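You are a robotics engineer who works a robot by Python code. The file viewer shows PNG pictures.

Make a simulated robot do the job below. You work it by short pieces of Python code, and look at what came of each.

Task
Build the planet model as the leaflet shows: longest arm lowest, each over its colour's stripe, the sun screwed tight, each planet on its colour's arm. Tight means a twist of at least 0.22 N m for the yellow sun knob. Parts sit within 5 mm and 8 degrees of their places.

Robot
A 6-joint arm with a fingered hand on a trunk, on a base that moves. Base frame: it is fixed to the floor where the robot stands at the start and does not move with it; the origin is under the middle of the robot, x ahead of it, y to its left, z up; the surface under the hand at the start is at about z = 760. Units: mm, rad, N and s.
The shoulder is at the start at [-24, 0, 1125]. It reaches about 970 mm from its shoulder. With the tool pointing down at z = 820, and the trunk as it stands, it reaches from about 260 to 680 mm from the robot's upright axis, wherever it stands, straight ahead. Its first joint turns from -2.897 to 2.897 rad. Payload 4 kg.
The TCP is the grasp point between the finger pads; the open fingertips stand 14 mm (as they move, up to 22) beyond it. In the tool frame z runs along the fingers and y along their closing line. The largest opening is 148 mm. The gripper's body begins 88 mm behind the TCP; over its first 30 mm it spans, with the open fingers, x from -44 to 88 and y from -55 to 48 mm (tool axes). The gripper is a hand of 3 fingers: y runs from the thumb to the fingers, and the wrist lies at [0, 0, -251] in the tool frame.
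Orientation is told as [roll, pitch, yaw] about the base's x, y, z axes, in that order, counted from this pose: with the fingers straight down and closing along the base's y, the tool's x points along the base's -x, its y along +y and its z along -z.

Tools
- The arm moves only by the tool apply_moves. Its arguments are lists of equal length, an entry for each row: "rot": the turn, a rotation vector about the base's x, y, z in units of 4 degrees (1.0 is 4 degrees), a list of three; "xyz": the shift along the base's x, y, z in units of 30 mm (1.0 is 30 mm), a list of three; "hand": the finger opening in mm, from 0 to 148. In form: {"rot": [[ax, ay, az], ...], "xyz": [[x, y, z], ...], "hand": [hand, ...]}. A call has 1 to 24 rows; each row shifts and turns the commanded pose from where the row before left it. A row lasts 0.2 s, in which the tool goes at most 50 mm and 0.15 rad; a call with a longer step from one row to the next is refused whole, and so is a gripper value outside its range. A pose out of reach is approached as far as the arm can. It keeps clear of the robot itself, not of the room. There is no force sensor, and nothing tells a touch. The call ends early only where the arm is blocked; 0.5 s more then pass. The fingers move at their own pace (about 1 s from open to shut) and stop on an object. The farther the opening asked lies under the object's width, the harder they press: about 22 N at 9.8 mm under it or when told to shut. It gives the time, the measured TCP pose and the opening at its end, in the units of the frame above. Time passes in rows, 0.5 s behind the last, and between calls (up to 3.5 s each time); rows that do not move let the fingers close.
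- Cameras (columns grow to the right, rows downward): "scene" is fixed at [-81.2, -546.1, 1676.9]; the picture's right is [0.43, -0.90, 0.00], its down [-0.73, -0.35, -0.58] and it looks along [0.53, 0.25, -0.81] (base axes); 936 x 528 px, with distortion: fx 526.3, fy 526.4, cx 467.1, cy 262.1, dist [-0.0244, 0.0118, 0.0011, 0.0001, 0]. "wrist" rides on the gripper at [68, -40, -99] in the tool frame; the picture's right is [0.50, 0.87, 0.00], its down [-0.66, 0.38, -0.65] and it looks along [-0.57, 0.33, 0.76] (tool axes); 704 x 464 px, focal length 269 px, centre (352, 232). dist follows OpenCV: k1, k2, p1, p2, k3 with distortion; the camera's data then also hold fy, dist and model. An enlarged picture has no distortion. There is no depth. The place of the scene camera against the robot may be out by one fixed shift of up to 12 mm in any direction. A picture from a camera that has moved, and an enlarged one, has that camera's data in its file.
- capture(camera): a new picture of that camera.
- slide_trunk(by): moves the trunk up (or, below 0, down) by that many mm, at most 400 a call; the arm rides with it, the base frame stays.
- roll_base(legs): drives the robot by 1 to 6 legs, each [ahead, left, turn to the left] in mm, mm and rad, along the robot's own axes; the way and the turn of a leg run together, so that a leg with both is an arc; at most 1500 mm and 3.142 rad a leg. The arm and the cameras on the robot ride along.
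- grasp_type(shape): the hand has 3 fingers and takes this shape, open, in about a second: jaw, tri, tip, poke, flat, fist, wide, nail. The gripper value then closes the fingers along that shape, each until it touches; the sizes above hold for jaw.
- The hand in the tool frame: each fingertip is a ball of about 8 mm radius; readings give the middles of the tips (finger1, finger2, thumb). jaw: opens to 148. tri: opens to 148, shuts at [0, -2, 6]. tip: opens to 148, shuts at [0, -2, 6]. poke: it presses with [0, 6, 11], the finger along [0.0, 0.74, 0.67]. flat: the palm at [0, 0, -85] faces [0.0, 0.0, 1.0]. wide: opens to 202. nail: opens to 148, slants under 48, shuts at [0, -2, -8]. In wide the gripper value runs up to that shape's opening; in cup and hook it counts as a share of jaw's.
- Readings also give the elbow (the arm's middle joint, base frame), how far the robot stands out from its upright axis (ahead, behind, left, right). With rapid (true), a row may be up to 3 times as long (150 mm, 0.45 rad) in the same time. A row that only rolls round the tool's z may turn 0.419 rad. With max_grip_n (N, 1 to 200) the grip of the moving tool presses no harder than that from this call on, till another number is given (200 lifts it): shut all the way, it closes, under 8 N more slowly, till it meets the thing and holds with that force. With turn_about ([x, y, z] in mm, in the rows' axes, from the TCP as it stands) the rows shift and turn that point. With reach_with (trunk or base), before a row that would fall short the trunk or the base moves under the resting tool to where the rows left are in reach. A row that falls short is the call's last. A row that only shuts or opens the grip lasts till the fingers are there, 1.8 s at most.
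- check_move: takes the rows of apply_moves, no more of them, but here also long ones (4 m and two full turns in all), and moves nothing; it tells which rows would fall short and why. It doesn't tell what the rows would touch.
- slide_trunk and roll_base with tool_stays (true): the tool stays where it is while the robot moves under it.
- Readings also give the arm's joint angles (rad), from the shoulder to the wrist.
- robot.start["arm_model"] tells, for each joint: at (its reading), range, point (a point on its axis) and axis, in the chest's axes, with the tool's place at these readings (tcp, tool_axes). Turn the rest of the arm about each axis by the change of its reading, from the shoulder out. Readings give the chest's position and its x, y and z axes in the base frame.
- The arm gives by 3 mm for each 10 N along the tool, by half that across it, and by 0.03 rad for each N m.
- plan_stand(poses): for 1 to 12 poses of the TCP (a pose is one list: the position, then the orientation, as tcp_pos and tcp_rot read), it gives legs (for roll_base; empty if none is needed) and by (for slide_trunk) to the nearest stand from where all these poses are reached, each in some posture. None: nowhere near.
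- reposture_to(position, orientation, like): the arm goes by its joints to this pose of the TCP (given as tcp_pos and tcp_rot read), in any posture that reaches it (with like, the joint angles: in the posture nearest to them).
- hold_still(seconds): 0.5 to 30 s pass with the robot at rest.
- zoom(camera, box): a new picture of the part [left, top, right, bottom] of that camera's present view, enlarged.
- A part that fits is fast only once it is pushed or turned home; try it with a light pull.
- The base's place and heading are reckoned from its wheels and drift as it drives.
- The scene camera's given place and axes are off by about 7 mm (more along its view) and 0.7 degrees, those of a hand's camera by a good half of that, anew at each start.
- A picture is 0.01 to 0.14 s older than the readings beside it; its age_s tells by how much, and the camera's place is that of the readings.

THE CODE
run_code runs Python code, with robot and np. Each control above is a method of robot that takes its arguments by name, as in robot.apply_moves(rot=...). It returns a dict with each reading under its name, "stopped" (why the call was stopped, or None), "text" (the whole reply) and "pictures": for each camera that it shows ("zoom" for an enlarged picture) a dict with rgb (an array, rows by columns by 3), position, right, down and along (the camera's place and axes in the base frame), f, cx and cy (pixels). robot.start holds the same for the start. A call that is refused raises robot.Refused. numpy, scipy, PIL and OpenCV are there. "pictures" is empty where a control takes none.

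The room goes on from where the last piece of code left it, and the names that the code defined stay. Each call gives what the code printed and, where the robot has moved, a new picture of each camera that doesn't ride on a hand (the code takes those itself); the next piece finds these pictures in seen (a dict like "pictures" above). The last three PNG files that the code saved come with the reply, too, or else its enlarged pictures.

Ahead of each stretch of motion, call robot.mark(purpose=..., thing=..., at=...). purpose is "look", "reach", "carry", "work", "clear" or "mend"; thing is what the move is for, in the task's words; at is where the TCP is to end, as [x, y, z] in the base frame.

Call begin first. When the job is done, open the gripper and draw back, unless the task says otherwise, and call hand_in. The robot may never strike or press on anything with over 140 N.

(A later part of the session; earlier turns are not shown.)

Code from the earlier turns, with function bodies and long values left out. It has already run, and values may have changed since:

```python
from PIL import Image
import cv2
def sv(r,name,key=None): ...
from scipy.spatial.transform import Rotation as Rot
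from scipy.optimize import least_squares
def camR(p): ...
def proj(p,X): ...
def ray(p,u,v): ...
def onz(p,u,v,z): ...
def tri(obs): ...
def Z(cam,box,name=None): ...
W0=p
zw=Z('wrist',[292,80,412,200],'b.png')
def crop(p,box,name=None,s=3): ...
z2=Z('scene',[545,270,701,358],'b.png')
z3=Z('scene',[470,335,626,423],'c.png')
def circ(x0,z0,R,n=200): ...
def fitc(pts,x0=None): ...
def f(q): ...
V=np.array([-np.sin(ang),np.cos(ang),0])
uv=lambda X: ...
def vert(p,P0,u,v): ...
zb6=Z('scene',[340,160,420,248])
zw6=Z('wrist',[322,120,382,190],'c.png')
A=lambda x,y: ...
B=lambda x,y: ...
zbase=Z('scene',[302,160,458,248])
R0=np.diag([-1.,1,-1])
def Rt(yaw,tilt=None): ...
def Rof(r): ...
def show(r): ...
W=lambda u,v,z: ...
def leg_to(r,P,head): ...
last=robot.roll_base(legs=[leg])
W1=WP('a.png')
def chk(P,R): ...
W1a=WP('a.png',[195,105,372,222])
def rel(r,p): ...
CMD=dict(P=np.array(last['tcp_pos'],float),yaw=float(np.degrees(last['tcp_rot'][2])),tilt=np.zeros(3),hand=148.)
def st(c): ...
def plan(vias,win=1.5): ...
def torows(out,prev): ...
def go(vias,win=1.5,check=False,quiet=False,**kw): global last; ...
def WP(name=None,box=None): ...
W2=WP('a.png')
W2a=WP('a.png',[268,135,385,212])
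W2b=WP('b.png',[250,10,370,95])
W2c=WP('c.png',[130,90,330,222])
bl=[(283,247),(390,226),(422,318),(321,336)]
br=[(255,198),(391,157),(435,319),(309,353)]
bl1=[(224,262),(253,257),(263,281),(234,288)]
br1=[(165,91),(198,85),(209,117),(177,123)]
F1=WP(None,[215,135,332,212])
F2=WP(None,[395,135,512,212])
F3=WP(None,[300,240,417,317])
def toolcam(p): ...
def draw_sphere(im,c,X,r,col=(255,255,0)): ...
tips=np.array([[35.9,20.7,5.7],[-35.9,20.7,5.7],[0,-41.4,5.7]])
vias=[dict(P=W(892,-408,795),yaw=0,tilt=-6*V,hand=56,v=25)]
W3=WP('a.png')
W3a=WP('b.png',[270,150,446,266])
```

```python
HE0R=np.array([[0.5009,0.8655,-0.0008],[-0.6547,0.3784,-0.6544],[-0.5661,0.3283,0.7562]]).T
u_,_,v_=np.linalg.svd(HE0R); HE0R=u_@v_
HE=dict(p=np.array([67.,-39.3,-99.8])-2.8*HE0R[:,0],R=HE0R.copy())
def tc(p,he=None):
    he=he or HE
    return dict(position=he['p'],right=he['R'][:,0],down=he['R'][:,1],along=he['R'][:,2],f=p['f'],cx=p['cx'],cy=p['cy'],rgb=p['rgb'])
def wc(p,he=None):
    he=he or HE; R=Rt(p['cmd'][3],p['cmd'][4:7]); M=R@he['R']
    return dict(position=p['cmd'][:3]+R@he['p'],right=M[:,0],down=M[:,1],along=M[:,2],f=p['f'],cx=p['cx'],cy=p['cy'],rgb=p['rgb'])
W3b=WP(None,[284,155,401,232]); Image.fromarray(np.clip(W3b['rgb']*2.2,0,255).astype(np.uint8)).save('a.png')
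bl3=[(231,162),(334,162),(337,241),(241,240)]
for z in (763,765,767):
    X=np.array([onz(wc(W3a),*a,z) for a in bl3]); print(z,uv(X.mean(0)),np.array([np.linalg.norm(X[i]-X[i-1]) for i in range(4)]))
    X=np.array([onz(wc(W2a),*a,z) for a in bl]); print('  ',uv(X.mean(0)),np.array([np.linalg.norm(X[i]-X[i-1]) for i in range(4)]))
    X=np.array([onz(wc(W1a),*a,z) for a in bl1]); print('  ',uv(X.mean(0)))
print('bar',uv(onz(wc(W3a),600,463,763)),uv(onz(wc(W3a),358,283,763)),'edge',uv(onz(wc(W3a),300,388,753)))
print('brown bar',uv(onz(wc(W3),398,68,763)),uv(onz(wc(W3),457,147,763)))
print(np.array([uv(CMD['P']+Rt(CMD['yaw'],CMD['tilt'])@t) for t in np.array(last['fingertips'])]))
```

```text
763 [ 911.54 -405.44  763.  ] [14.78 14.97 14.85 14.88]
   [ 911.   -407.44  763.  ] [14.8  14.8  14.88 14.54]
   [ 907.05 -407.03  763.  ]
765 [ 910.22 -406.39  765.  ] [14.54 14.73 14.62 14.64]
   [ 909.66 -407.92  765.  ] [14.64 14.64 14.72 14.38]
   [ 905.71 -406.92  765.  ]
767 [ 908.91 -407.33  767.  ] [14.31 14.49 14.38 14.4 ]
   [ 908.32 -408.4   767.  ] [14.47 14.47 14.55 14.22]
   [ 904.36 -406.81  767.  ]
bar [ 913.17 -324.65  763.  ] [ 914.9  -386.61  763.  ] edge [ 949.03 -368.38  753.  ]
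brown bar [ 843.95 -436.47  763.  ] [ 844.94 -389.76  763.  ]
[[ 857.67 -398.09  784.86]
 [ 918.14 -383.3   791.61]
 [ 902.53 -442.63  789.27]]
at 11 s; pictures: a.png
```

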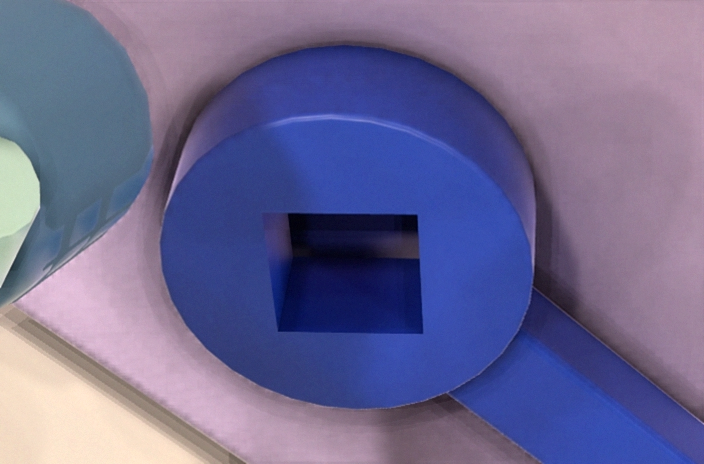

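```python
vias=[dict(P=W(900,-406.5,785),v=12),dict(P=W(900,-406.5,772),v=10),dict(n=0.7),dict(P=W(893,-406.5,770.5),tilt=-4.5*V,hand=42,n=3),dict(P=W(891,-406.5,770),hand=25,n=2),dict(n=1)]
go(vias,win=1,check=True)
robot.mark(purpose='reach',thing='blue Neptune arm',at=W(891,-406.5,770).tolist())
go(vias,win=1)
W4=WP('a.png'); W4a=WP('b.png',[270,160,446,276])
Z('scene',[600,170,756,258],'c.png');
```

```text
11 rows: every row is in reach
fingertips at the last pose, as now bent (base frame): [[730.0, -599.0, 762.0], [792.0, -599.0, 767.0], [761.0, -653.0, 765.0]]
t 14.0 cmd [ 761.02 -616.41  770.  ] 0.0 err [ 0.38 -1.09  2.8 ] [-0.25 -0.17 -0.23] w 41.8 q [ 0.22  1.35  0.    0.48  0.05  1.09 -2.04] trunk 42.0 
   tips [[16.1, 9.4, 1.5], [-20.0, 11.9, 2.7], [-0.1, -24.8, 4.0]]
at 14 s; pictures: scene, a.png, b.png, c.png
```

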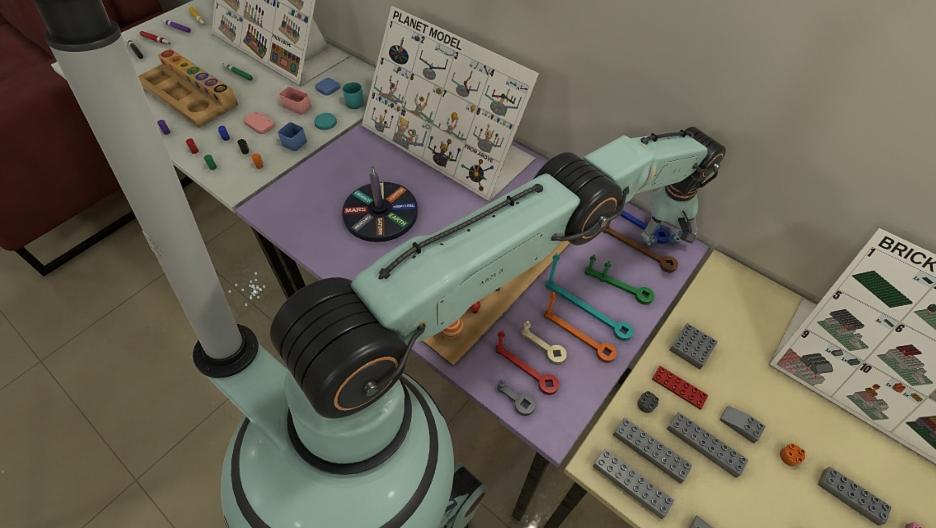

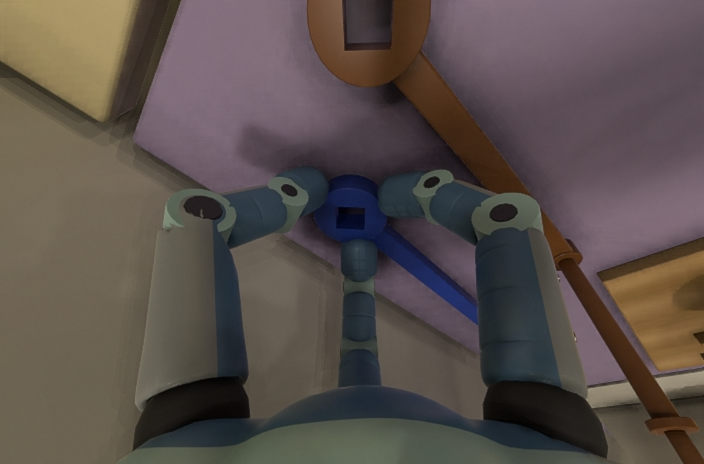

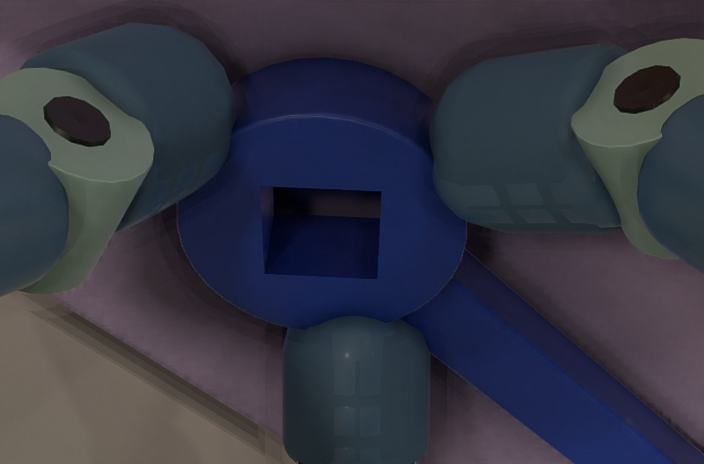

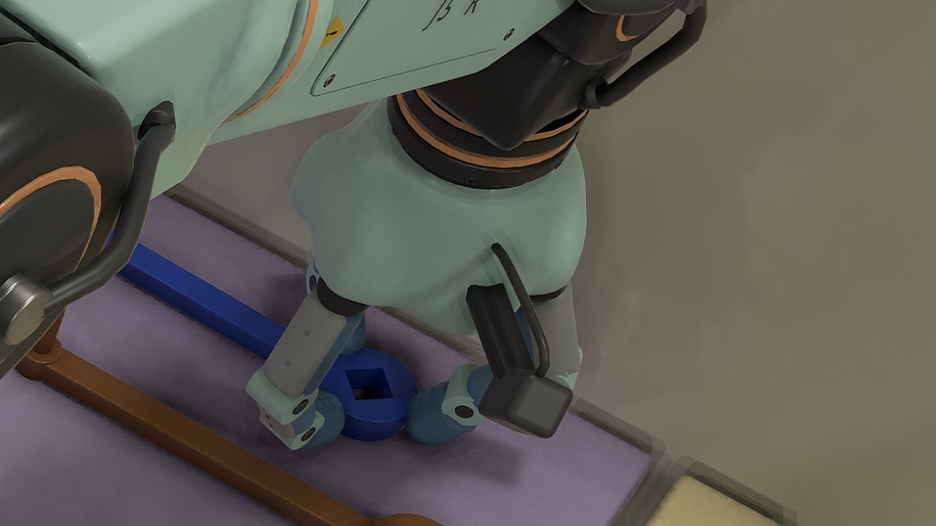

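```python
def sqfit(c,pts,side=14.6):
    # PnP of square in camera c frame coordinates
    o=np.array([[-1,-1,0],[1,-1,0],[1,1,0],[-1,1,0]],float)*side/2
    K=np.array([[c['f'],0,c['cx']],[0,c['f'],c['cy']],[0,0,1]])
    n,rv,tv,e=cv2.solvePnPGeneric(o,np.array(pts,float),K,None,flags=cv2.SOLVEPNP_IPPE)
    out=[]
    for r_,t_,e_ in zip(rv,tv,e):
        Rm=camR(c)@cv2.Rodrigues(r_)[0]; out.append((c['position']+camR(c)@t_.ravel(),Rm[:,2],float(e_[0])))
    return out
b4=[(260,186),(381,192),(377,278),(264,273)]
print(sqfit(tc(W4a),b4)); print([(uv(a),b,c) for a,b,c in sqfit(wc(W4a),b4)])
print('brown now',[uv(onz(wc(W4),*a,765)) for a in [(345,51),(392,49)]],'before',[uv(onz(wc(W3),*a,765)) for a in [(353,42),(391,41)]])
print(last['text'])
W4b=WP('a.png',[290,0,450,105])
W4c=WP('b.png',[370,150,530,255])
```

```text
[(array([-6.49, -1.  ,  6.18]), array([0.1 , 0.02, 0.99]), 0.25375418007025), (array([-5.92, -1.29,  6.  ]), array([-0.89,  0.43,  0.16]), 2.869890550116503)]
[(array([ 898.  , -405.85,  764.36]), array([-0.02, -0.  , -1.  ]), 0.25375418007025), (array([ 897.51, -406.26,  764.5 ]), array([ 0.9 ,  0.43, -0.1 ]), 2.869890550116503)]
brown now [array([ 848.51, -456.12,  765.  ]), array([ 837.76, -446.12,  765.  ])] before [array([ 850.36, -455.74,  765.  ]), array([ 839.93, -445.8 ,  765.  ])]
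time: 14.0
tcp_pos: [761.4, -617.5, 772.8]
tcp_rot: [-0.024, -0.079, -0.003]
grip_width: 41.8
shape: jaw
fingertips: [[16.1, 9.4, 1.5], [-20.0, 11.9, 2.7], [-0.1, -24.8, 4.0]]
joint angles: [0.223, 1.353, 0.0, 0.485, 0.047, 1.091, -2.037]
elbow: [442.0, -462.1, 1119.9]
joints allow a turn about the tool's z of: [5.061, -0.873]
trunk travel left (down, up): [-275.0, 42.0]
robot x, y, heading: [123.7, -307.7, -0.225]
stands out: [740.0, 278.0, 357.0, 260.0]
chest position: [75.1, -293.8, 1129.5]
chest axes: [[0.9655, -0.2245, -0.1319], [0.2264, 0.974, -0.0001], [0.1285, -0.0298, 0.9913]]
at 14 s; pictures: a.png, b.png
```

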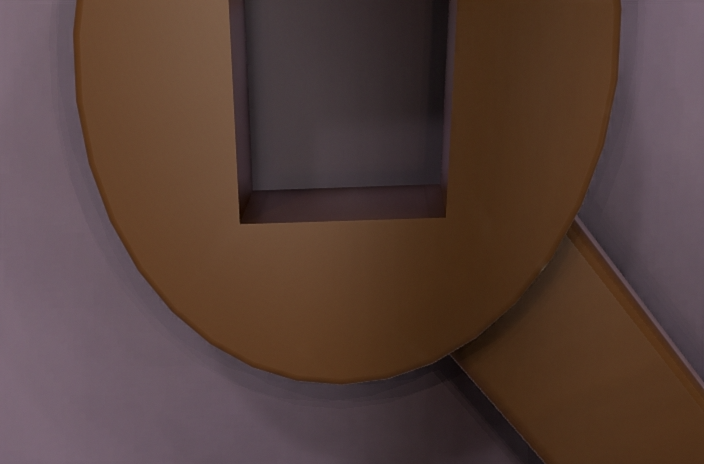

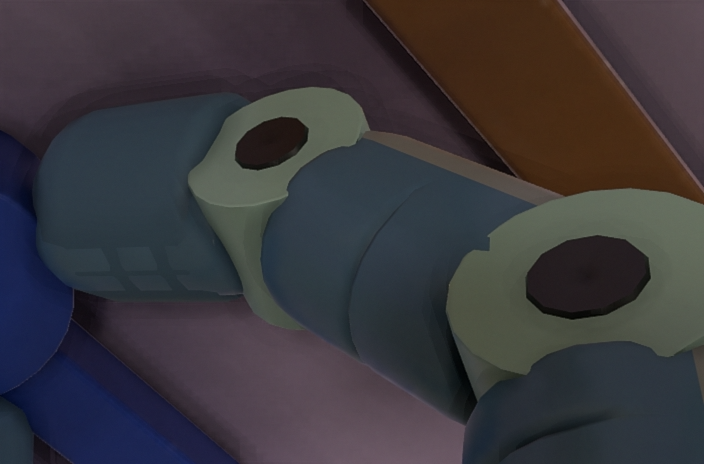

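```python
robot.mark(purpose='carry',thing='blue Neptune arm',at=W(545,115,935).tolist())
go([dict(P=W(889,-406.5,782),v=8),dict(P=W(878,-406.5,830),v=22)],win=1.2)
W5=WP('a.png'); W5a=WP('b.png',[270,160,446,276])
Z('scene',[570,140,760,258],'c.png');
```

```text
t 15.7 cmd [ 748.44 -613.16  830.  ] 0.0 err [-0.34  0.46  0.3 ] [-0.25  0.   -0.12] w 40.9 q [ 0.23  1.15  0.    0.75  0.05  1.03 -2.05] trunk 42.0 
   tips [[14.6, 8.8, 1.5], [-21.0, 10.3, 4.0], [0.0, -25.9, 4.5]]
at 16 s; pictures: scene, a.png, b.png, c.png
```

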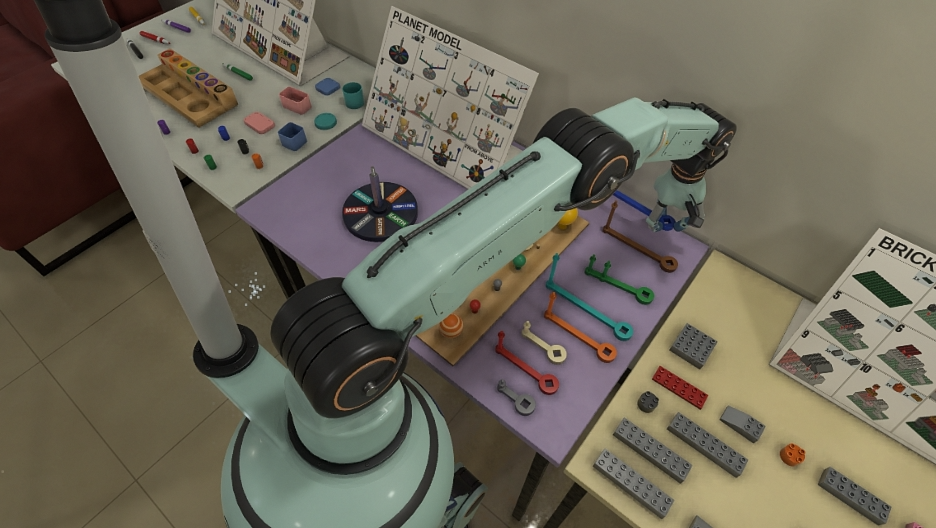

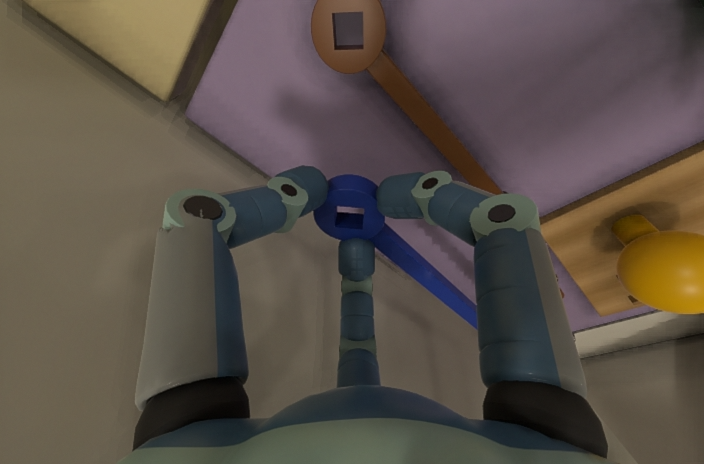

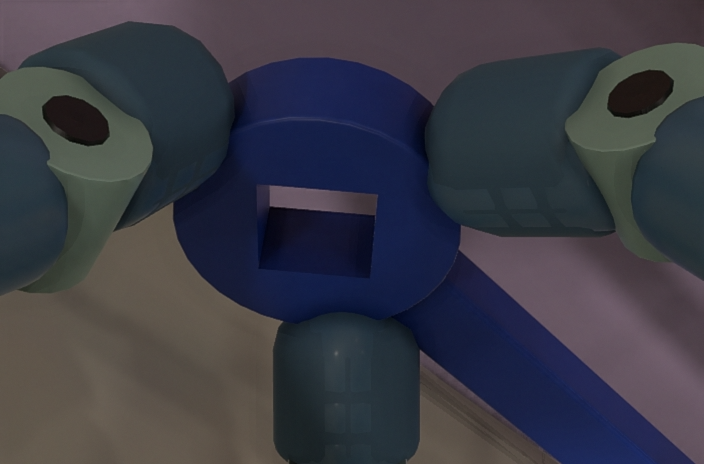

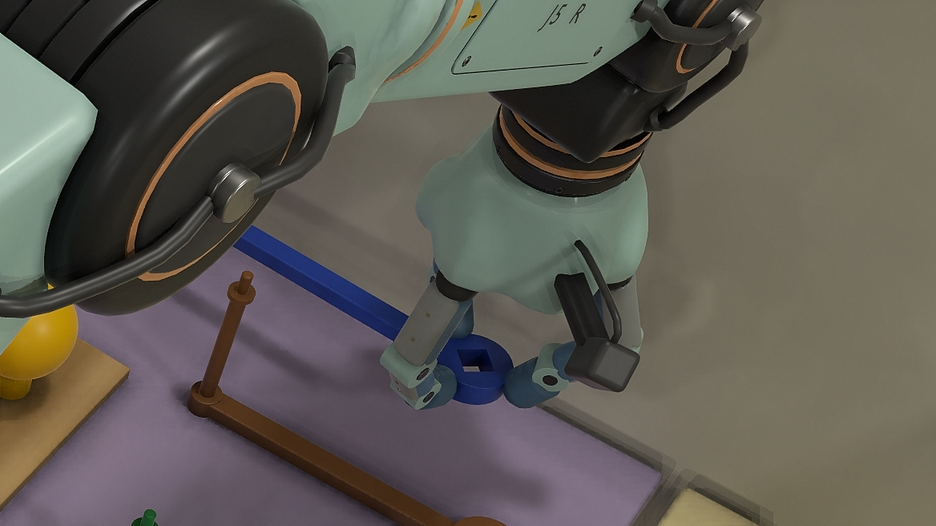

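```python
from scipy.ndimage import map_coordinates, gaussian_filter
def seg(a,b,n,trim=0.08):
    a=np.array(a,float);b=np.array(b,float); t=np.linspace(trim,1-trim,n)[:,None]
    return a+(b-a)*t, np.tile((b-a)/np.linalg.norm(b-a),(n,1))
def arc(c,r,n,t0=0,t1=360):
    t=np.radians(np.linspace(t0,t1,n,endpoint=False)+(t1-t0)/n/2)
    return np.array(c,float)+r*np.c_[np.cos(t),np.sin(t),0*t], np.c_[-np.sin(t),np.cos(t),0*t]
def cat(L): return np.vstack([a for a,b in L]),np.vstack([b for a,b in L])
def prep(c):
    if 'lab' not in c:
        g=np.sqrt(c['rgb'].astype(np.float32)+6)*12
        c['lab']=gaussian_filter(g,(0.8,0.8,0))
    return c['lab']
def search(c,uvp,nrm,w,thr=1.0):
    lab=prep(c); H,Wd=lab.shape[:2]; s=np.arange(-w-1,w+1.01,0.5); tg=np.c_[-nrm[:,1],nrm[:,0]]
    prof=0
    for o in (-2,-1,0,1,2):
        X=uvp[:,0,None]+nrm[:,0,None]*s+o*tg[:,0,None]; Y=uvp[:,1,None]+nrm[:,1,None]*s+o*tg[:,1,None]
        prof=prof+np.stack([map_coordinates(lab[...,k],[Y-PO,X-PO],order=1,mode='nearest') for k in range(3)],-1)/5
    g=np.linalg.norm(prof[:,4:]-prof[:,:-4],axis=-1)/2; ss=s[2:-2]
    k=np.argmax(g*np.exp(-0.5*(ss/(w*0.9))**2),1); k=np.clip(k,1,len(ss)-2); i=np.arange(len(k))
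    for _ in range(2): k=np.clip(k+np.where(g[i,k+1]>g[i,k],1,np.where(g[i,k-1]>g[i,k],-1,0)),1,len(ss)-2)
    a,b,d=g[i,k-1],g[i,k],g[i,k+1]; off=np.clip(0.5*(a-d)/(a-2*b+d-1e-9),-1,1)
    ok=(b>thr)&(b>=a)&(b>=d)&(uvp[:,0]>4)&(uvp[:,0]<Wd-4)&(uvp[:,1]>4)&(uvp[:,1]<H-4)
    return uvp+nrm*(ss[k]+0.5*off)[:,None],ok
PO=0.5
def efit(model,x0,cams,ws=(12,8,5,3,2.5),prior=None,thr=1.0,draw=None,scale=None):
    # model(x,cam)-> points,tangents,visible (in the cams' frame)
    x=np.array(x0,float)
    for w in ws:
        obs=[]
        for c in cams:
            P,T,vis=model(x,c); a=proj(c,P); t=proj(c,P+0.1*T)-a; t/=np.linalg.norm(t,axis=1)[:,None]+1e-12; n=np.c_[-t[:,1],t[:,0]]
            vis=vis&(((P-c['position'])@c['along'])>5)
            m,ok=search(c,a,n,w,thr); ok&=vis
            if 'mask' in c:
                ii=np.clip(a.round().astype(int),0,[c['mask'].shape[1]-1,c['mask'].shape[0]-1]); ok&=~c['mask'][ii[:,1],ii[:,0]]
            obs.append((c,m,n,ok))
        def f(x):
            r=[((proj(c,model(x,c)[0])-m)*n).sum(1)[ok] for c,m,n,ok in obs]
            if prior is not None: r.append(prior(x))
            return np.concatenate(r)
        res=least_squares(f,x,loss='cauchy',f_scale=max(0.5,w/5),x_scale=1.0 if scale is None else scale,max_nfev=30); x=res.x
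    rr=res.fun; J=res.jac
    try: sd=np.sqrt(np.diag(np.linalg.inv(J.T@J)))*0.5
    except Exception: sd=x*np.nan
    if draw:
        for (c,m,n,ok),name in zip(obs,draw):
            if not name: continue
            im=np.clip(c['rgb']*1.5,0,255).astype(np.uint8).copy(); a=proj(c,model(x,c)[0]); e=np.abs(((a-m)*n).sum(1)); vis=model(x,c)[2]
            for p_,o_,e_,v_ in zip(a,ok,e,vis):
                if v_ and abs(p_).max()<5000: cv2.circle(im,(int((p_[0]-PO)*8),int((p_[1]-PO)*8)),8,(0,255,0) if (o_ and e_<1) else (255,0,0),-1,cv2.LINE_AA,3)
            Image.fromarray(im).save(name)
    return x,dict(n=len(rr),inl=int((abs(rr)<1).sum()),med=float(np.median(abs(rr))),sd=sd)
def rz(d): return Rot.from_euler('z',d,degrees=True).as_matrix()
# arm model: origin at hub top centre, x along the bar, z up
def arm_pts(cl,diag,L,R=18.,hole=14.6,th=12.,bw=11.,bz=-2.,bb=-10.):
    out=[];vis=[]
    def add(pt,v=True): out.append(pt); vis.append(np.broadcast_to(v,len(pt[0])).copy())
    a=arc([0,0,0],R-0.15,72); rad=a[0]/R; facing=((cl-a[0])*rad).sum(1)>0
    add(a,~facing)
    a=arc([0,0,-th+0.15],R-0.1,72); rad=a[0]*[1,1,0]/R; add(a,(((cl-a[0])*rad).sum(1)>10)&~((a[0][:,0]>0)&(abs(a[0][:,1])<9)))
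    cs=[rz(45*diag+90*k)@np.array([hole/2,hole/2,0]) for k in range(4)]
    for k in range(4): add(seg(cs[k],cs[(k+1)%4],12))
    for k in range(4):
        s=seg(cs[k]-[0,0,th],cs[(k+1)%4]-[0,0,th],10); q=s[0]+(cl-s[0])*(th/(cl[2]+th)); q=q@rz(45*diag)
        add(s,(abs(q[:,0])<hole/2-0.6)&(abs(q[:,1])<hole/2-0.6))
    for sg in (1,-1):
        f_=(cl[1]*sg>bw/2); z_=bb+0.15 if f_ else bz-0.15
        add(seg([24,sg*(bw/2-0.1),z_],[L-10,sg*(bw/2-0.1),z_],36,0))
    P,T=cat(out); return P,T,np.concatenate(vis)
def posemodel(ptsfun,Rb):
    def model(x,c):
        R=Rot.from_rotvec(np.radians(x[3:6])).as_matrix()@Rb; cl=R.T@(c['position']-x[:3])
        P,T,v=ptsfun(cl,x[6:]); return P@R.T+x[:3],T@R.T,v
    return model
# calibrate dims on the brown hub seen from several places
for p_ in (W2b,):
    c=wc(p_); X=np.array([onz(c,*a,765) for a in br]); d=onz(c,700,420,763)-onz(c,521,290,763); th0=np.degrees(np.arctan2(d[1],d[0]))
    m=posemodel(lambda cl,e:arm_pts(cl,1,60,hole=e[0],th=e[1],bw=e[2],bz=e[3],bb=e[4]),rz(th0))
    x,info=efit(m,list(X.mean(0))+[0,0,0,14.6,12,11,-2,-10],[c],draw=['a.png'],prior=lambda x:np.r_[x[9]+2,x[10]+10]*1); print(th0,x,info)
c=wc(W2a); X=np.array([onz(c,*a,765) for a in bl])
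m=posemodel(lambda cl,e:arm_pts(cl,1,60,hole=e[0],th=e[1],bw=e[2],bz=e[3],bb=e[4]),rz(78.5))
x,info=efit(m,list(X.mean(0))+[0,0,0,14.6,12,11,-2,-10],[c],draw=['b.png'],prior=lambda x:np.r_[x[9]+2,x[10]+10]*1); print(x,info)
c=wc(W3b)
x,info=efit(m,list(W(910.2,-406.4,765))+[0,0,0,14.6,12,11,-2,-10],[c],draw=['c.png'],prior=lambda x:np.r_[x[9]+2,x[10]+10]*1); print(x,info)
```

```text
75.71814198339975 [ 698.4  -652.74  767.73    0.58    1.26    1.42   14.51   11.2     8.4     3.25   -9.96] {'n': 160, 'inl': 150, 'med': 0.13400163382899455, 'sd': array([0.03, 0.02, 0.12, 0.12, 0.2 , 0.08, 0.02, 0.14, 0.29, 0.48, 0.5 ])}
[ 777.21 -622.66  767.16    0.11    1.14   -0.97   14.56   11.67   11.86   -2.09  -10.08] {'n': 204, 'inl': 200, 'med': 0.13172080214318294, 'sd': array([0.15, 0.02, 0.21, 0.12, 0.14, 0.1 , 0.03, 0.07, 0.5 , 0.35, 0.4 ])}
[ 778.38 -621.66  766.77    0.25    1.03   -1.02   14.59   11.85   11.86   -2.34  -10.23] {'n': 171, 'inl': 157, 'med': 0.15136393768151546, 'sd': array([0.1 , 0.04, 0.12, 0.11, 0.11, 0.11, 0.02, 0.06, 0.72, 0.5 , 0.59])}
at 16 s; pictures: a.png, b.png, c.png
```

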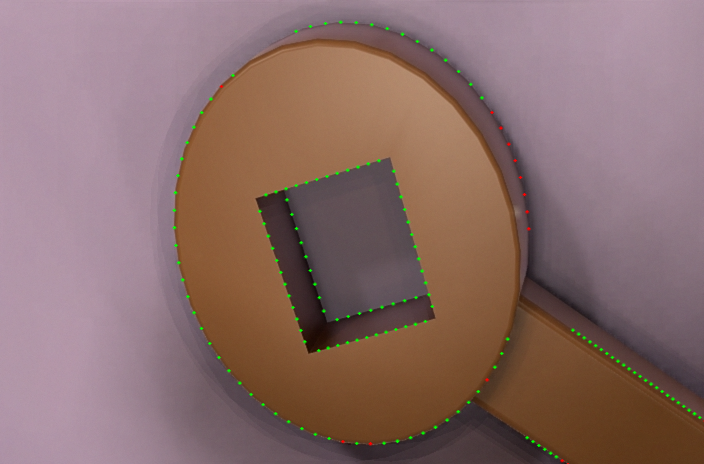

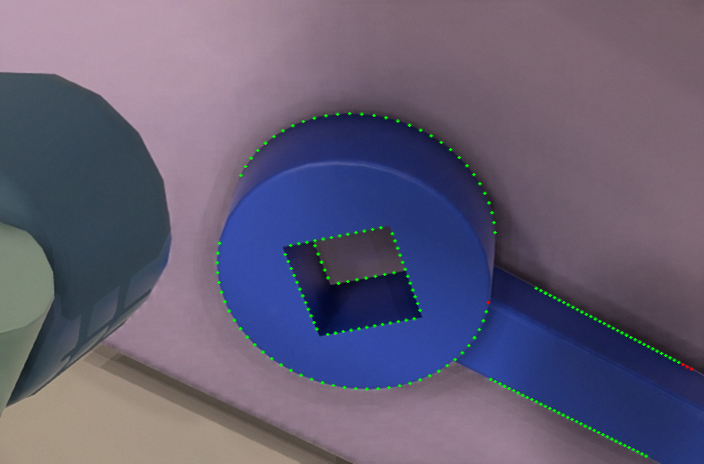

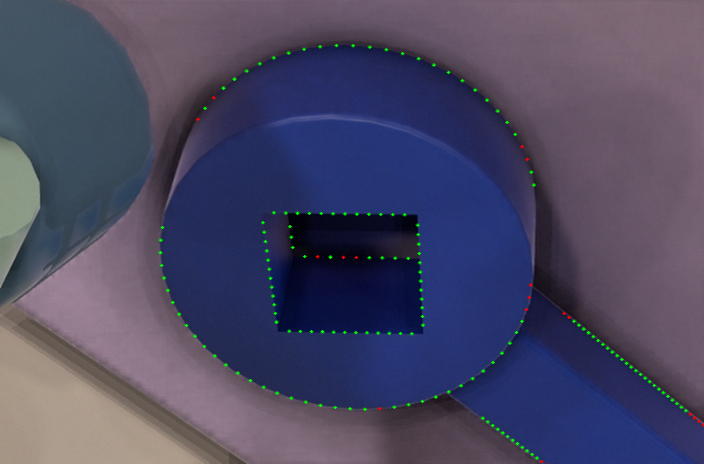

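```python
ARM=dict(hole=14.6,th=11.9,bw=11.9,bz=-2.1,bb=-10.)
RZ=np.diag([1.,-1,-1])
def fit_inhand(ps,diag,L,ang_t,x0=(-5,-1,4,0,0,0),draw=None,ws=(25,16,10,6,4,3)):
    Rb=rz(ang_t)@RZ
    m=posemodel(lambda cl,e:arm_pts(cl,diag,L,**ARM),Rb)
    x,info=efit(m,x0,[tc(p) for p in ps],draw=draw,ws=ws)
    return x[:3],Rot.from_rotvec(np.radians(x[3:6])).as_matrix()@Rb,x,info
W5b=WP(None,[292,168,409,245]); W5c=WP(None,[360,215,500,335])
c=tc(W5a); b5=[(256,184),(378,195),(371,277),(259,267)]; s=sqfit(c,b5)[0]; print(s)
pos,Rm,x,info=fit_inhand([W5b,W5c],1,150,106,list(s[0])+[0,8,0],draw=['a.png','b.png']); print(pos,x,info)
Rw=Rt(CMD['yaw'],CMD['tilt'])@Rm; print('world up',Rw[:,2],'bar dir',Rw[:,0])
# base model: origin post axis at square top, x toward Neptune stripe
def base_pts(cl,r0=28.,r1=76.,sw=17.,zp=-106.,zc=-96.,s=13.4,Rp=80.,Rc=18.,stud=4.,sh=19.):
    out=[];vis=[]
    def add(pt,v=True):
        P=pt[0]; v=np.broadcast_to(v,len(P)).copy(); out.append(pt); vis.append(v)
    def hid(P):
        d=cl-P; t=np.clip(-(P[:,:2]*d[:,:2]).sum(1)/(d[:,:2]**2).sum(1),0,1); q=P+d*t[:,None]; rr=np.linalg.norm(q[:,:2],axis=1)
        return ((rr<11)&(q[:,2]<sh+8))|((rr<Rc+1)&(q[:,2]<zc+6))
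    for k in range(8):
        M=rz(45*k); cs=[M@np.array(a) for a in [(r0,-sw/2,zp),(r1,-sw/2,zp),(r1,sw/2,zp),(r0,sw/2,zp)]]
        for j in range(4):
            sg=seg(cs[j],cs[(j+1)%4],10 if j%2==0 else 4,0.06 if j%2==0 else 0.2); add(sg,~hid(sg[0]))
    P,T=cat(out); return P,T,np.concatenate(vis)
def post_pts(cl,s=13.4,zc=-96.,zlo=None,stud=4.,sh=19.):
    out=[];vis=[]
    def add(pt,v=True): out.append(pt); vis.append(np.broadcast_to(v,len(pt[0])).copy())
    cs=[rz(45+90*k)@np.array([s/2,s/2,0]) for k in range(4)]
    for k in range(4):
        a,b=cs[k],cs[(k+1)%4]; n=(a+b)/s; sg=seg(a,b,8,0.12); d=cl-sg[0]; t=np.clip(-(sg[0][:,:2]*d[:,:2]).sum(1)/(d[:,:2]**2).sum(1),0,1); q=sg[0]+d*t[:,None]
        add(sg,~((np.linalg.norm(q[:,:2],axis=1)<stud+0.6)&(t>0)))
        n0=(cs[k-1]+a)/s; sil=((cl-a)@n>0)!=((cl-a)@n0>0)
        add(seg(a*0.985,a*0.985+[0,0,zc if zlo is None else zlo],20,0.04),sil)
    P,T=cat(out); return P,T,np.concatenate(vis)
def join(*L): return tuple(np.concatenate([l[i] for l in L]) for i in range(3))
def bm(cl,e): return join(base_pts(cl,r0=e[0],r1=e[1],sw=e[2],zp=e[3]),post_pts(cl,s=e[4]))
c=dict(zb6)
m=posemodel(bm,rz(-59.))
X=onz(zbase,0,0,0)
x,info=efit(m,[558.6,-24.1,881,0,0,0,27,75,15,-106,13.4],[dict(zbase)],draw=['c.png'],prior=lambda x:np.r_[(x[2]-881)*30,x[3]*30,x[4]*30],ws=(10,8,6,4,3,2)); print(x,info)
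```

```text
(array([-6.42, -1.7 ,  5.95]), array([0.16, 0.02, 0.99]), 0.12730431492547953)
[-6.78 -1.56  6.36] [-6.78 -1.56  6.36 -1.75  8.21  0.9 ] {'n': 224, 'inl': 202, 'med': 0.3243866153869102, 'sd': array([0.03, 0.02, 0.06, 0.09, 0.07, 0.05])}
world up [ 0.07 -0.01  1.  ] bar dir [ 0.29  0.96 -0.01]
[ 559.15  -23.38  881.      0.27    0.55    0.62   28.32   75.08   18.3  -107.76   13.88] {'n': 254, 'inl': 241, 'med': 0.08074749775308096, 'sd': array([0.09, 0.08, 0.02, 0.04, 0.05, 0.03, 0.04, 0.13, 0.04, 0.18, 0.05])}
at 16 s; pictures: a.png, b.png, c.png
```

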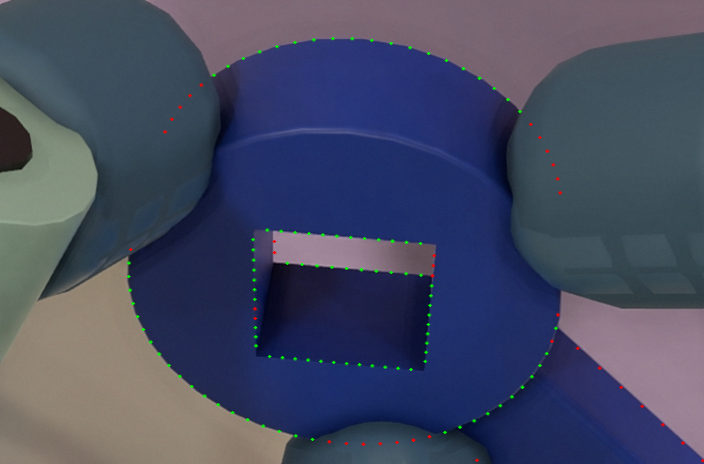

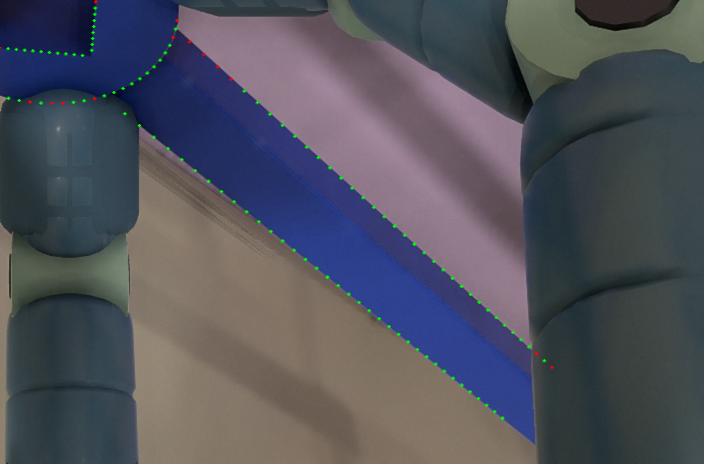

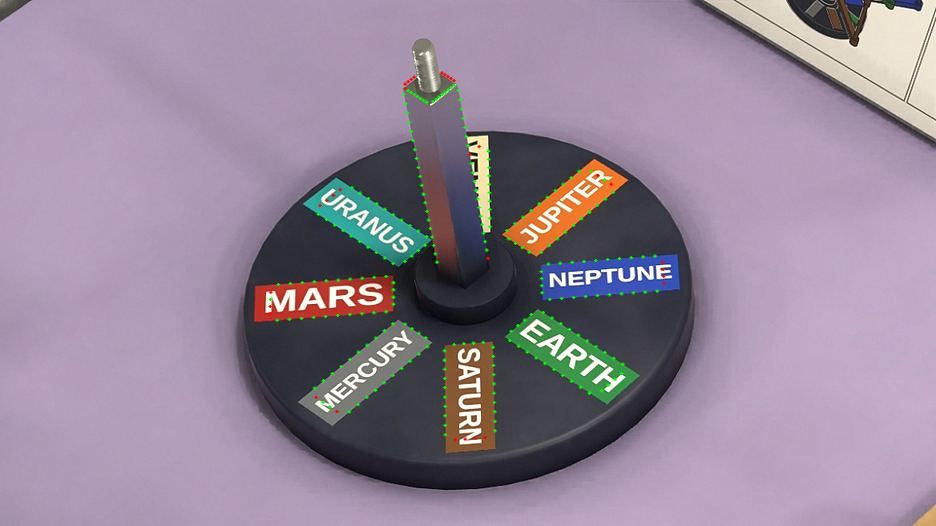

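```python
x,info=efit(m,[559.1,-23.4,881,0,0,0.6,28.3,81,18.3,-107.7,13.8],[dict(zbase)],draw=['c.png'],prior=lambda x:np.r_[(x[2]-881)*30,x[3]*3,x[4]*3],ws=(4,3,2.5,2)); print(x,info)
x,info=efit(m,[551.6,-24.3,879.6,0,0,0.6,28.3,81,18.3,-107.7,13.8],[dict(zw),dict(zw6)],draw=['a.png','b.png'],prior=lambda x:np.r_[(x[7]-81)*30],ws=(10,6,4,3,2.5,2)); print(x,info)
# red hub in the scene camera for scale
mm=posemodel(lambda cl,e:arm_pts(cl,1,90,**ARM),rz(77))
x,info=efit(mm,[325.5,-518.6,772,0,0,0],[dict(z3)],ws=(5,4,3,2),prior=lambda x:x[3:5]*10); print(x,info)
mm=posemodel(lambda cl,e:arm_pts(cl,0,150,**ARM),rz(76))
x,info=efit(mm,[490.5,-612.8,772,0,0,0],[dict(z2)],ws=(5,4,3,2),prior=lambda x:x[3:5]*10); print(x,info)
```

```text
[ 559.16  -23.39  881.      0.27    0.56    0.63   28.32   81.05   18.32 -107.74   13.88] {'n': 270, 'inl': 262, 'med': 0.07247942821000555, 'sd': array([0.09, 0.08, 0.02, 0.04, 0.04, 0.02, 0.04, 0.05, 0.04, 0.16, 0.05])}
[ 555.    -22.32  872.47    0.14    0.37    1.24   28.28   81.     18.33 -106.72   14.01] {'n': 488, 'inl': 486, 'med': 0.13630988875197253, 'sd': array([0.1 , 0.06, 0.24, 0.03, 0.06, 0.01, 0.03, 0.02, 0.03, 0.27, 0.03])}
[ 322.09 -518.93  779.83    0.01    1.59   -1.06] {'n': 206, 'inl': 203, 'med': 0.2022747434905917, 'sd': array([0.45, 0.04, 1.02, 0.05, 0.28, 0.06])}
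[ 488.6  -612.39  775.02    0.01    1.44   -0.19] {'n': 194, 'inl': 193, 'med': 0.13972199807937152, 'sd': array([0.74, 0.1 , 1.18, 0.05, 0.24, 0.06])}
at 16 s; pictures: c.png, a.png, b.png
```

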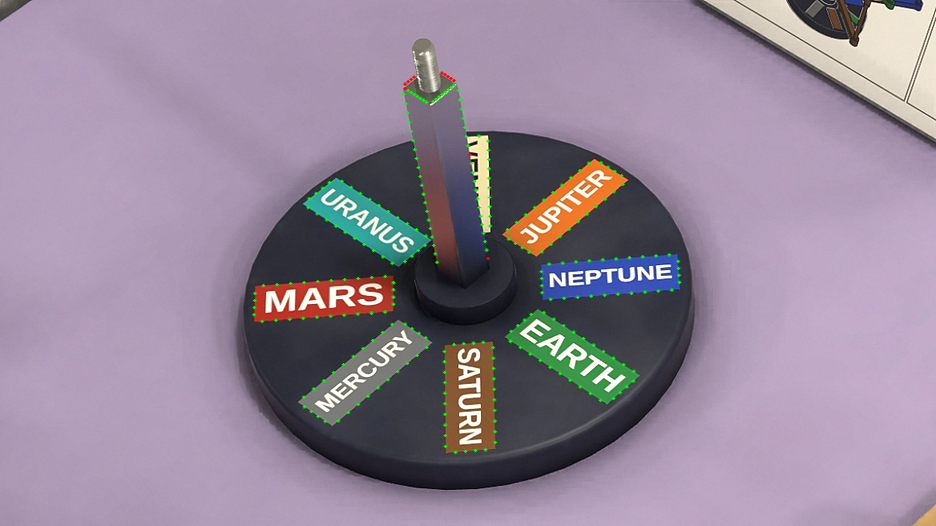

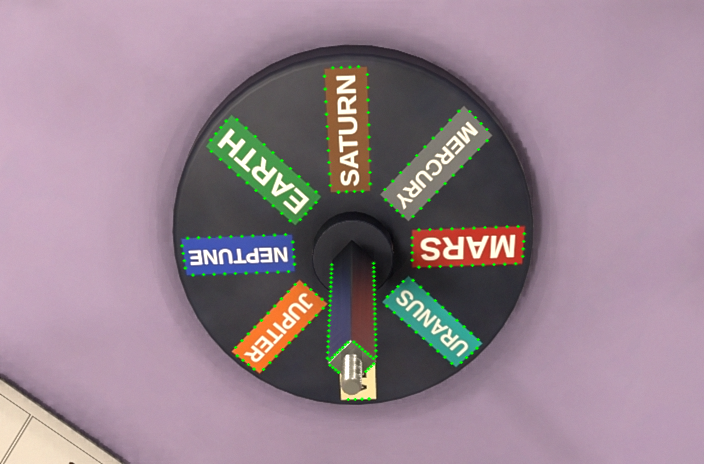

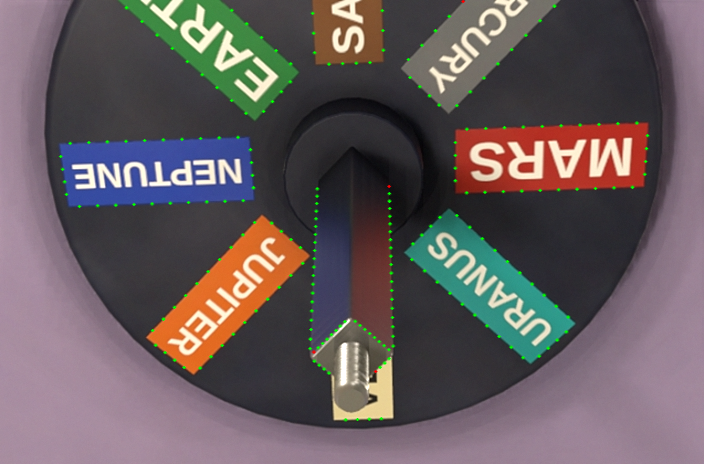

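```python
BASE=dict(r0=28.,r1=80.,sw=18.06,zp=-105.6)
def split(Rtool):
    z=-Rtool[:,2]; ax=np.cross([0,0,1.],z); s=np.linalg.norm(ax); tilt=ax/s*np.degrees(np.arcsin(s)) if s>1e-9 else np.zeros(3)
    M=Rot.from_rotvec(-np.radians(tilt)).as_matrix()@Rtool@R0.T
    return np.degrees(np.arctan2(M[1,0],M[0,0])),tilt
def near(y,ref): return y+360*np.round((ref-y)/360)
def tool_for(pos_t,R_t,Pw,Rw,ref):
    R=Rw@R_t.T; y,t=split(R); return dict(P=np.array(Pw)-R@pos_t,yaw=near(y,ref),tilt=t)
POST=np.array([555.,-26,877]); NEP=-57.8
tg=tool_for(pos,Rm,POST+[0,0,50],rz(NEP),-130); print(tg)
vias=[dict(P=W(868,-404,895),v=30),dict(P=W(820,-360,945)),dict(P=W(640,-110,955),yaw=-45,tilt=(tg['tilt']-6*V)/2),dict(tg,P=tg['P']+[0,0,12]),dict(tg,v=12)]
go(vias,check=True)
robot.mark(purpose='carry',thing='blue Neptune arm',at=tg['P'].tolist())
go(vias)
W6=WP('a.png'); W6a=WP('b.png',[235,95,470,250])
Z('scene',[302,120,458,248],'c.png');
```

```text
{'P': array([561.31, -21.39, 932.27]), 'yaw': np.float64(-130.89916915009113), 'tilt': array([-5.01,  6.74,  0.  ])}
25 rows: every row is in reach
fingertips at the last pose, as now bent (base frame): [[577.0, -16.0, 928.0], [555.0, -45.0, 932.0], [541.0, -5.0, 930.0]]
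t 21.5 cmd [561.31 -21.39 932.27] -130.9 err [-1.11  0.29  1.93] [0.08 0.09 0.17] w 41.8 q [-0.79  0.65  0.    1.52 -0.12  1.02  1.35] trunk 42.0 
   tips [[16.7, 7.9, 2.3], [-20.8, 11.1, 3.0], [0.2, -25.5, 3.9]]
at 22 s; pictures: scene, a.png, b.png, c.png
```

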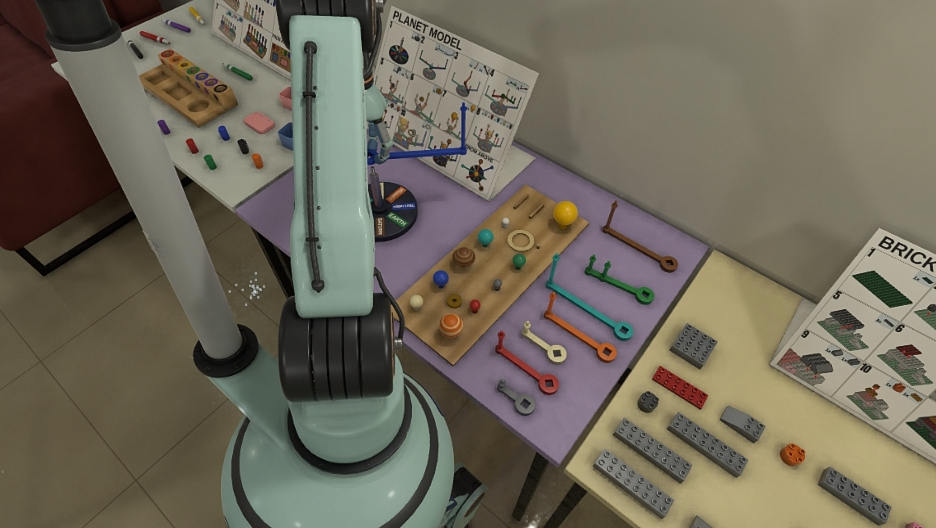

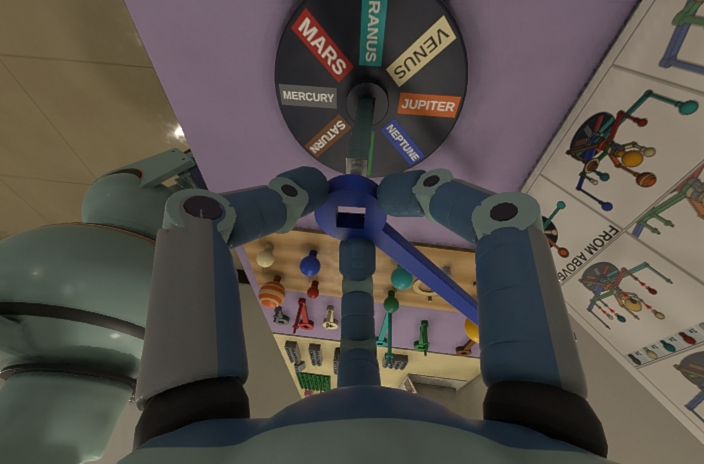

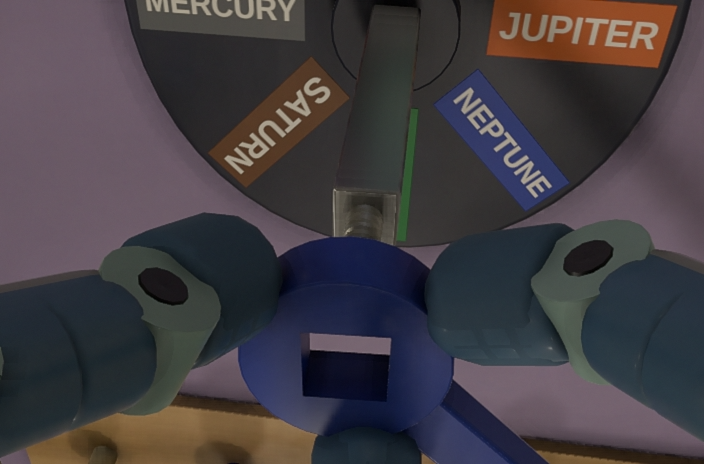

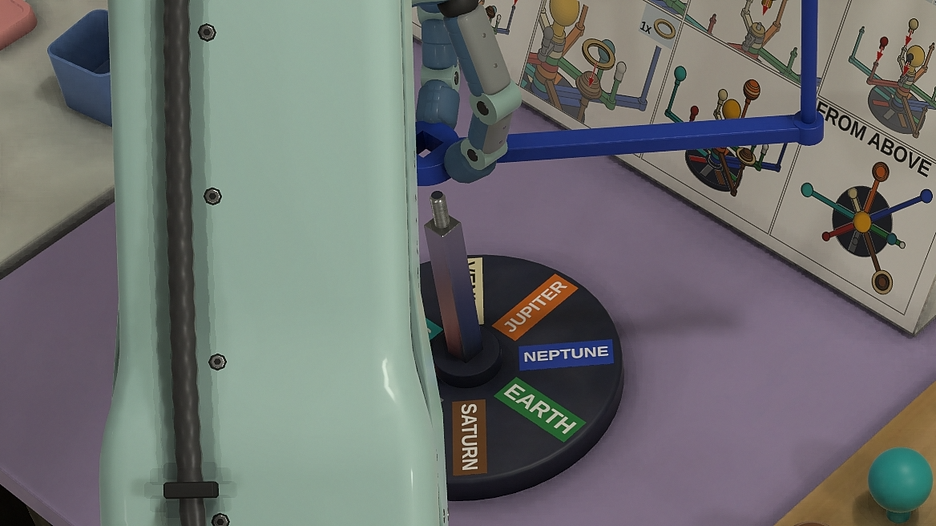

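```python
def Rcmd(p=None): 
    s=st(CMD) if p is None else p['cmd']; return Rt(s[3],s[4:7])
def zbox(pts_world,margin=8,p=None,minw=117):
    c=wc(dict(f=269.3,cx=352.,cy=232.,rgb=None,cmd=st(CMD))); a=proj(c,pts_world); lo=a.min(0)-margin; hi=a.max(0)+margin
    lo=np.maximum(lo,0); hi=np.minimum(hi,[704,464]); ce=(lo+hi)/2; w=min(704,max(hi[0]-lo[0],(hi[1]-lo[1])*704/464,minw)); h=w*464/704
    ce=np.clip(ce,[w/2,h/2],[704-w/2,464-h/2]); return [ce[0]-w/2,ce[1]-h/2,ce[0]+w/2,ce[1]+h/2]
def bfull(cl,e): return join(base_pts(cl,**BASE),post_pts(cl,s=13.8))
def fit_base(ps,P0=None,draw=None,ws=(25,16,10,6,4,3,2),fun=bfull,x0=None):
    Rb=rz(NEP); m=posemodel(fun,Rb)
    x,info=efit(m,np.r_[POST if P0 is None else P0,0,0,0] if x0 is None else x0,[wc(p) for p in ps],draw=draw,ws=ws)
    return x[:3],Rot.from_rotvec(np.radians(x[3:6])).as_matrix()@Rb,x,info
W6b=WP(None,[250,0,492,160]); W6c=WP(None,[300,125,417,202]); W6d=WP(None,[292,168,409,245]); W6e=WP(None,[360,215,500,335])
Pb,Rb,xb,info=fit_base([W6],ws=(8,5,3,2)); print(xb,info)
Pb,Rb,xb,info=fit_base([W6b,W6c,W6a],x0=xb,ws=(6,4,3,2),draw=['a.png','b.png']); print(xb,info)
pos,Rm,x,info=fit_inhand([W6d,W6e],1,150,106,x,draw=['c.png'],ws=(8,5,3,2)); print(x,info)
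def relpose(Pb,Rb,pos,Rm,p=None):
    s=st(CMD) if p is None else p['cmd']; R=Rt(s[3],s[4:7]); H=s[:3]+R@pos; Rw=R@Rm
    return H,Rw
H,Rw=relpose(Pb,Rb,pos,Rm); print('hub top - post top',H-Pb,'rot',np.degrees(Rot.from_matrix(Rw@Rb.T).as_rotvec()))
```

```text
[553.71 -29.75 877.81   0.32  -0.6   -0.05] {'n': 240, 'inl': 232, 'med': 0.1552438359202904, 'sd': array([0.12, 0.27, 0.29, 0.13, 0.07, 0.05])}
[554.19 -30.08 877.48   0.44  -0.34  -0.1 ] {'n': 442, 'inl': 408, 'med': 0.25096710967422164, 'sd': array([0.02, 0.04, 0.06, 0.02, 0.01, 0.01])}
numpy/_core/fromnumeric.py:3860: RuntimeWarning: Mean of empty slice.
  return _methods._mean(a, axis=axis, dtype=dtype,
numpy/_core/_methods.py:144: RuntimeWarning: invalid value encountered in scalar divide
  ret = ret.dtype.type(ret / rcount)
[ 488.6  -612.39  775.02    0.01    1.44   -0.19] {'n': 0, 'inl': 0, 'med': nan, 'sd': array([nan, nan, nan, nan, nan, nan])}
hub top - post top [-229.62  709.29 -762.24] rot [-4.3   6.18  1.17]
at 22 s; pictures: a.png, b.png, c.png
```

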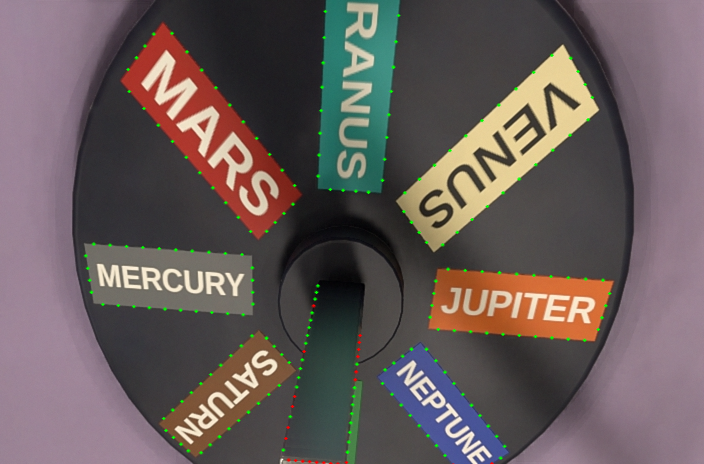

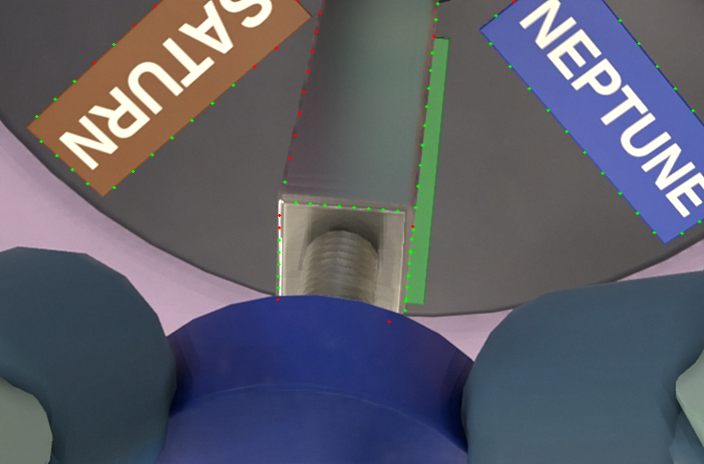

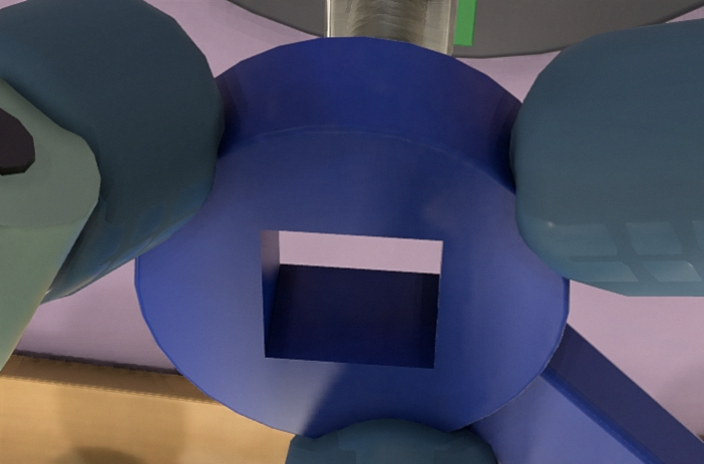

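```python
pos,Rm,xh,info=fit_inhand([W6d,W6e],1,150,106,[-6.5,-1.3,6.3,-1.75,8.2,0.9],draw=['c.png'],ws=(12,8,5,3,2)); print(xh,info)
def bpar(cl,e): return join(base_pts(cl,r0=28,r1=80,sw=e[2],zp=e[1]),post_pts(cl,s=e[0]))
def post_side(cl,s):
    P,T,v=post_pts(cl,s=s); return P,T,v&(P[:,2]<-1)
m=posemodel(lambda cl,e:join(base_pts(cl,r0=28,r1=80,sw=e[1],zp=-105.6),post_side(cl,e[0])),rz(NEP))
x2,info=efit(m,np.r_[xb,13.9,18.06],[wc(p) for p in (W6b,W6c,W6a)],ws=(4,3,2),draw=[None,'b.png']); print(x2,info)
H,Rw=relpose(Pb,Rb,pos,Rm); print('hub top - post top',H-Pb,H-x2[:3],'rot',np.degrees(Rot.from_matrix(Rw@Rb.T).as_rotvec()))
crop(W6c,(250,170,450,320),'a.png',4);
```

```text
[-6.13 -1.15  6.01 -1.13  7.46 -0.  ] {'n': 215, 'inl': 196, 'med': 0.2963640041075681, 'sd': array([0.04, 0.02, 0.06, 0.1 , 0.08, 0.05])}
[554.1  -30.01 877.47   0.38  -0.38  -0.11  14.03  17.91] {'n': 404, 'inl': 397, 'med': 0.17923324510986077, 'sd': array([0.04, 0.12, 0.09, 0.06, 0.02, 0.01, 0.03, 0.03])}
hub top - post top [ 1.58  4.33 49.76] [ 1.67  4.26 49.77] rot [-0.55  1.34  0.96]
at 22 s; pictures: c.png, b.png, a.png
```

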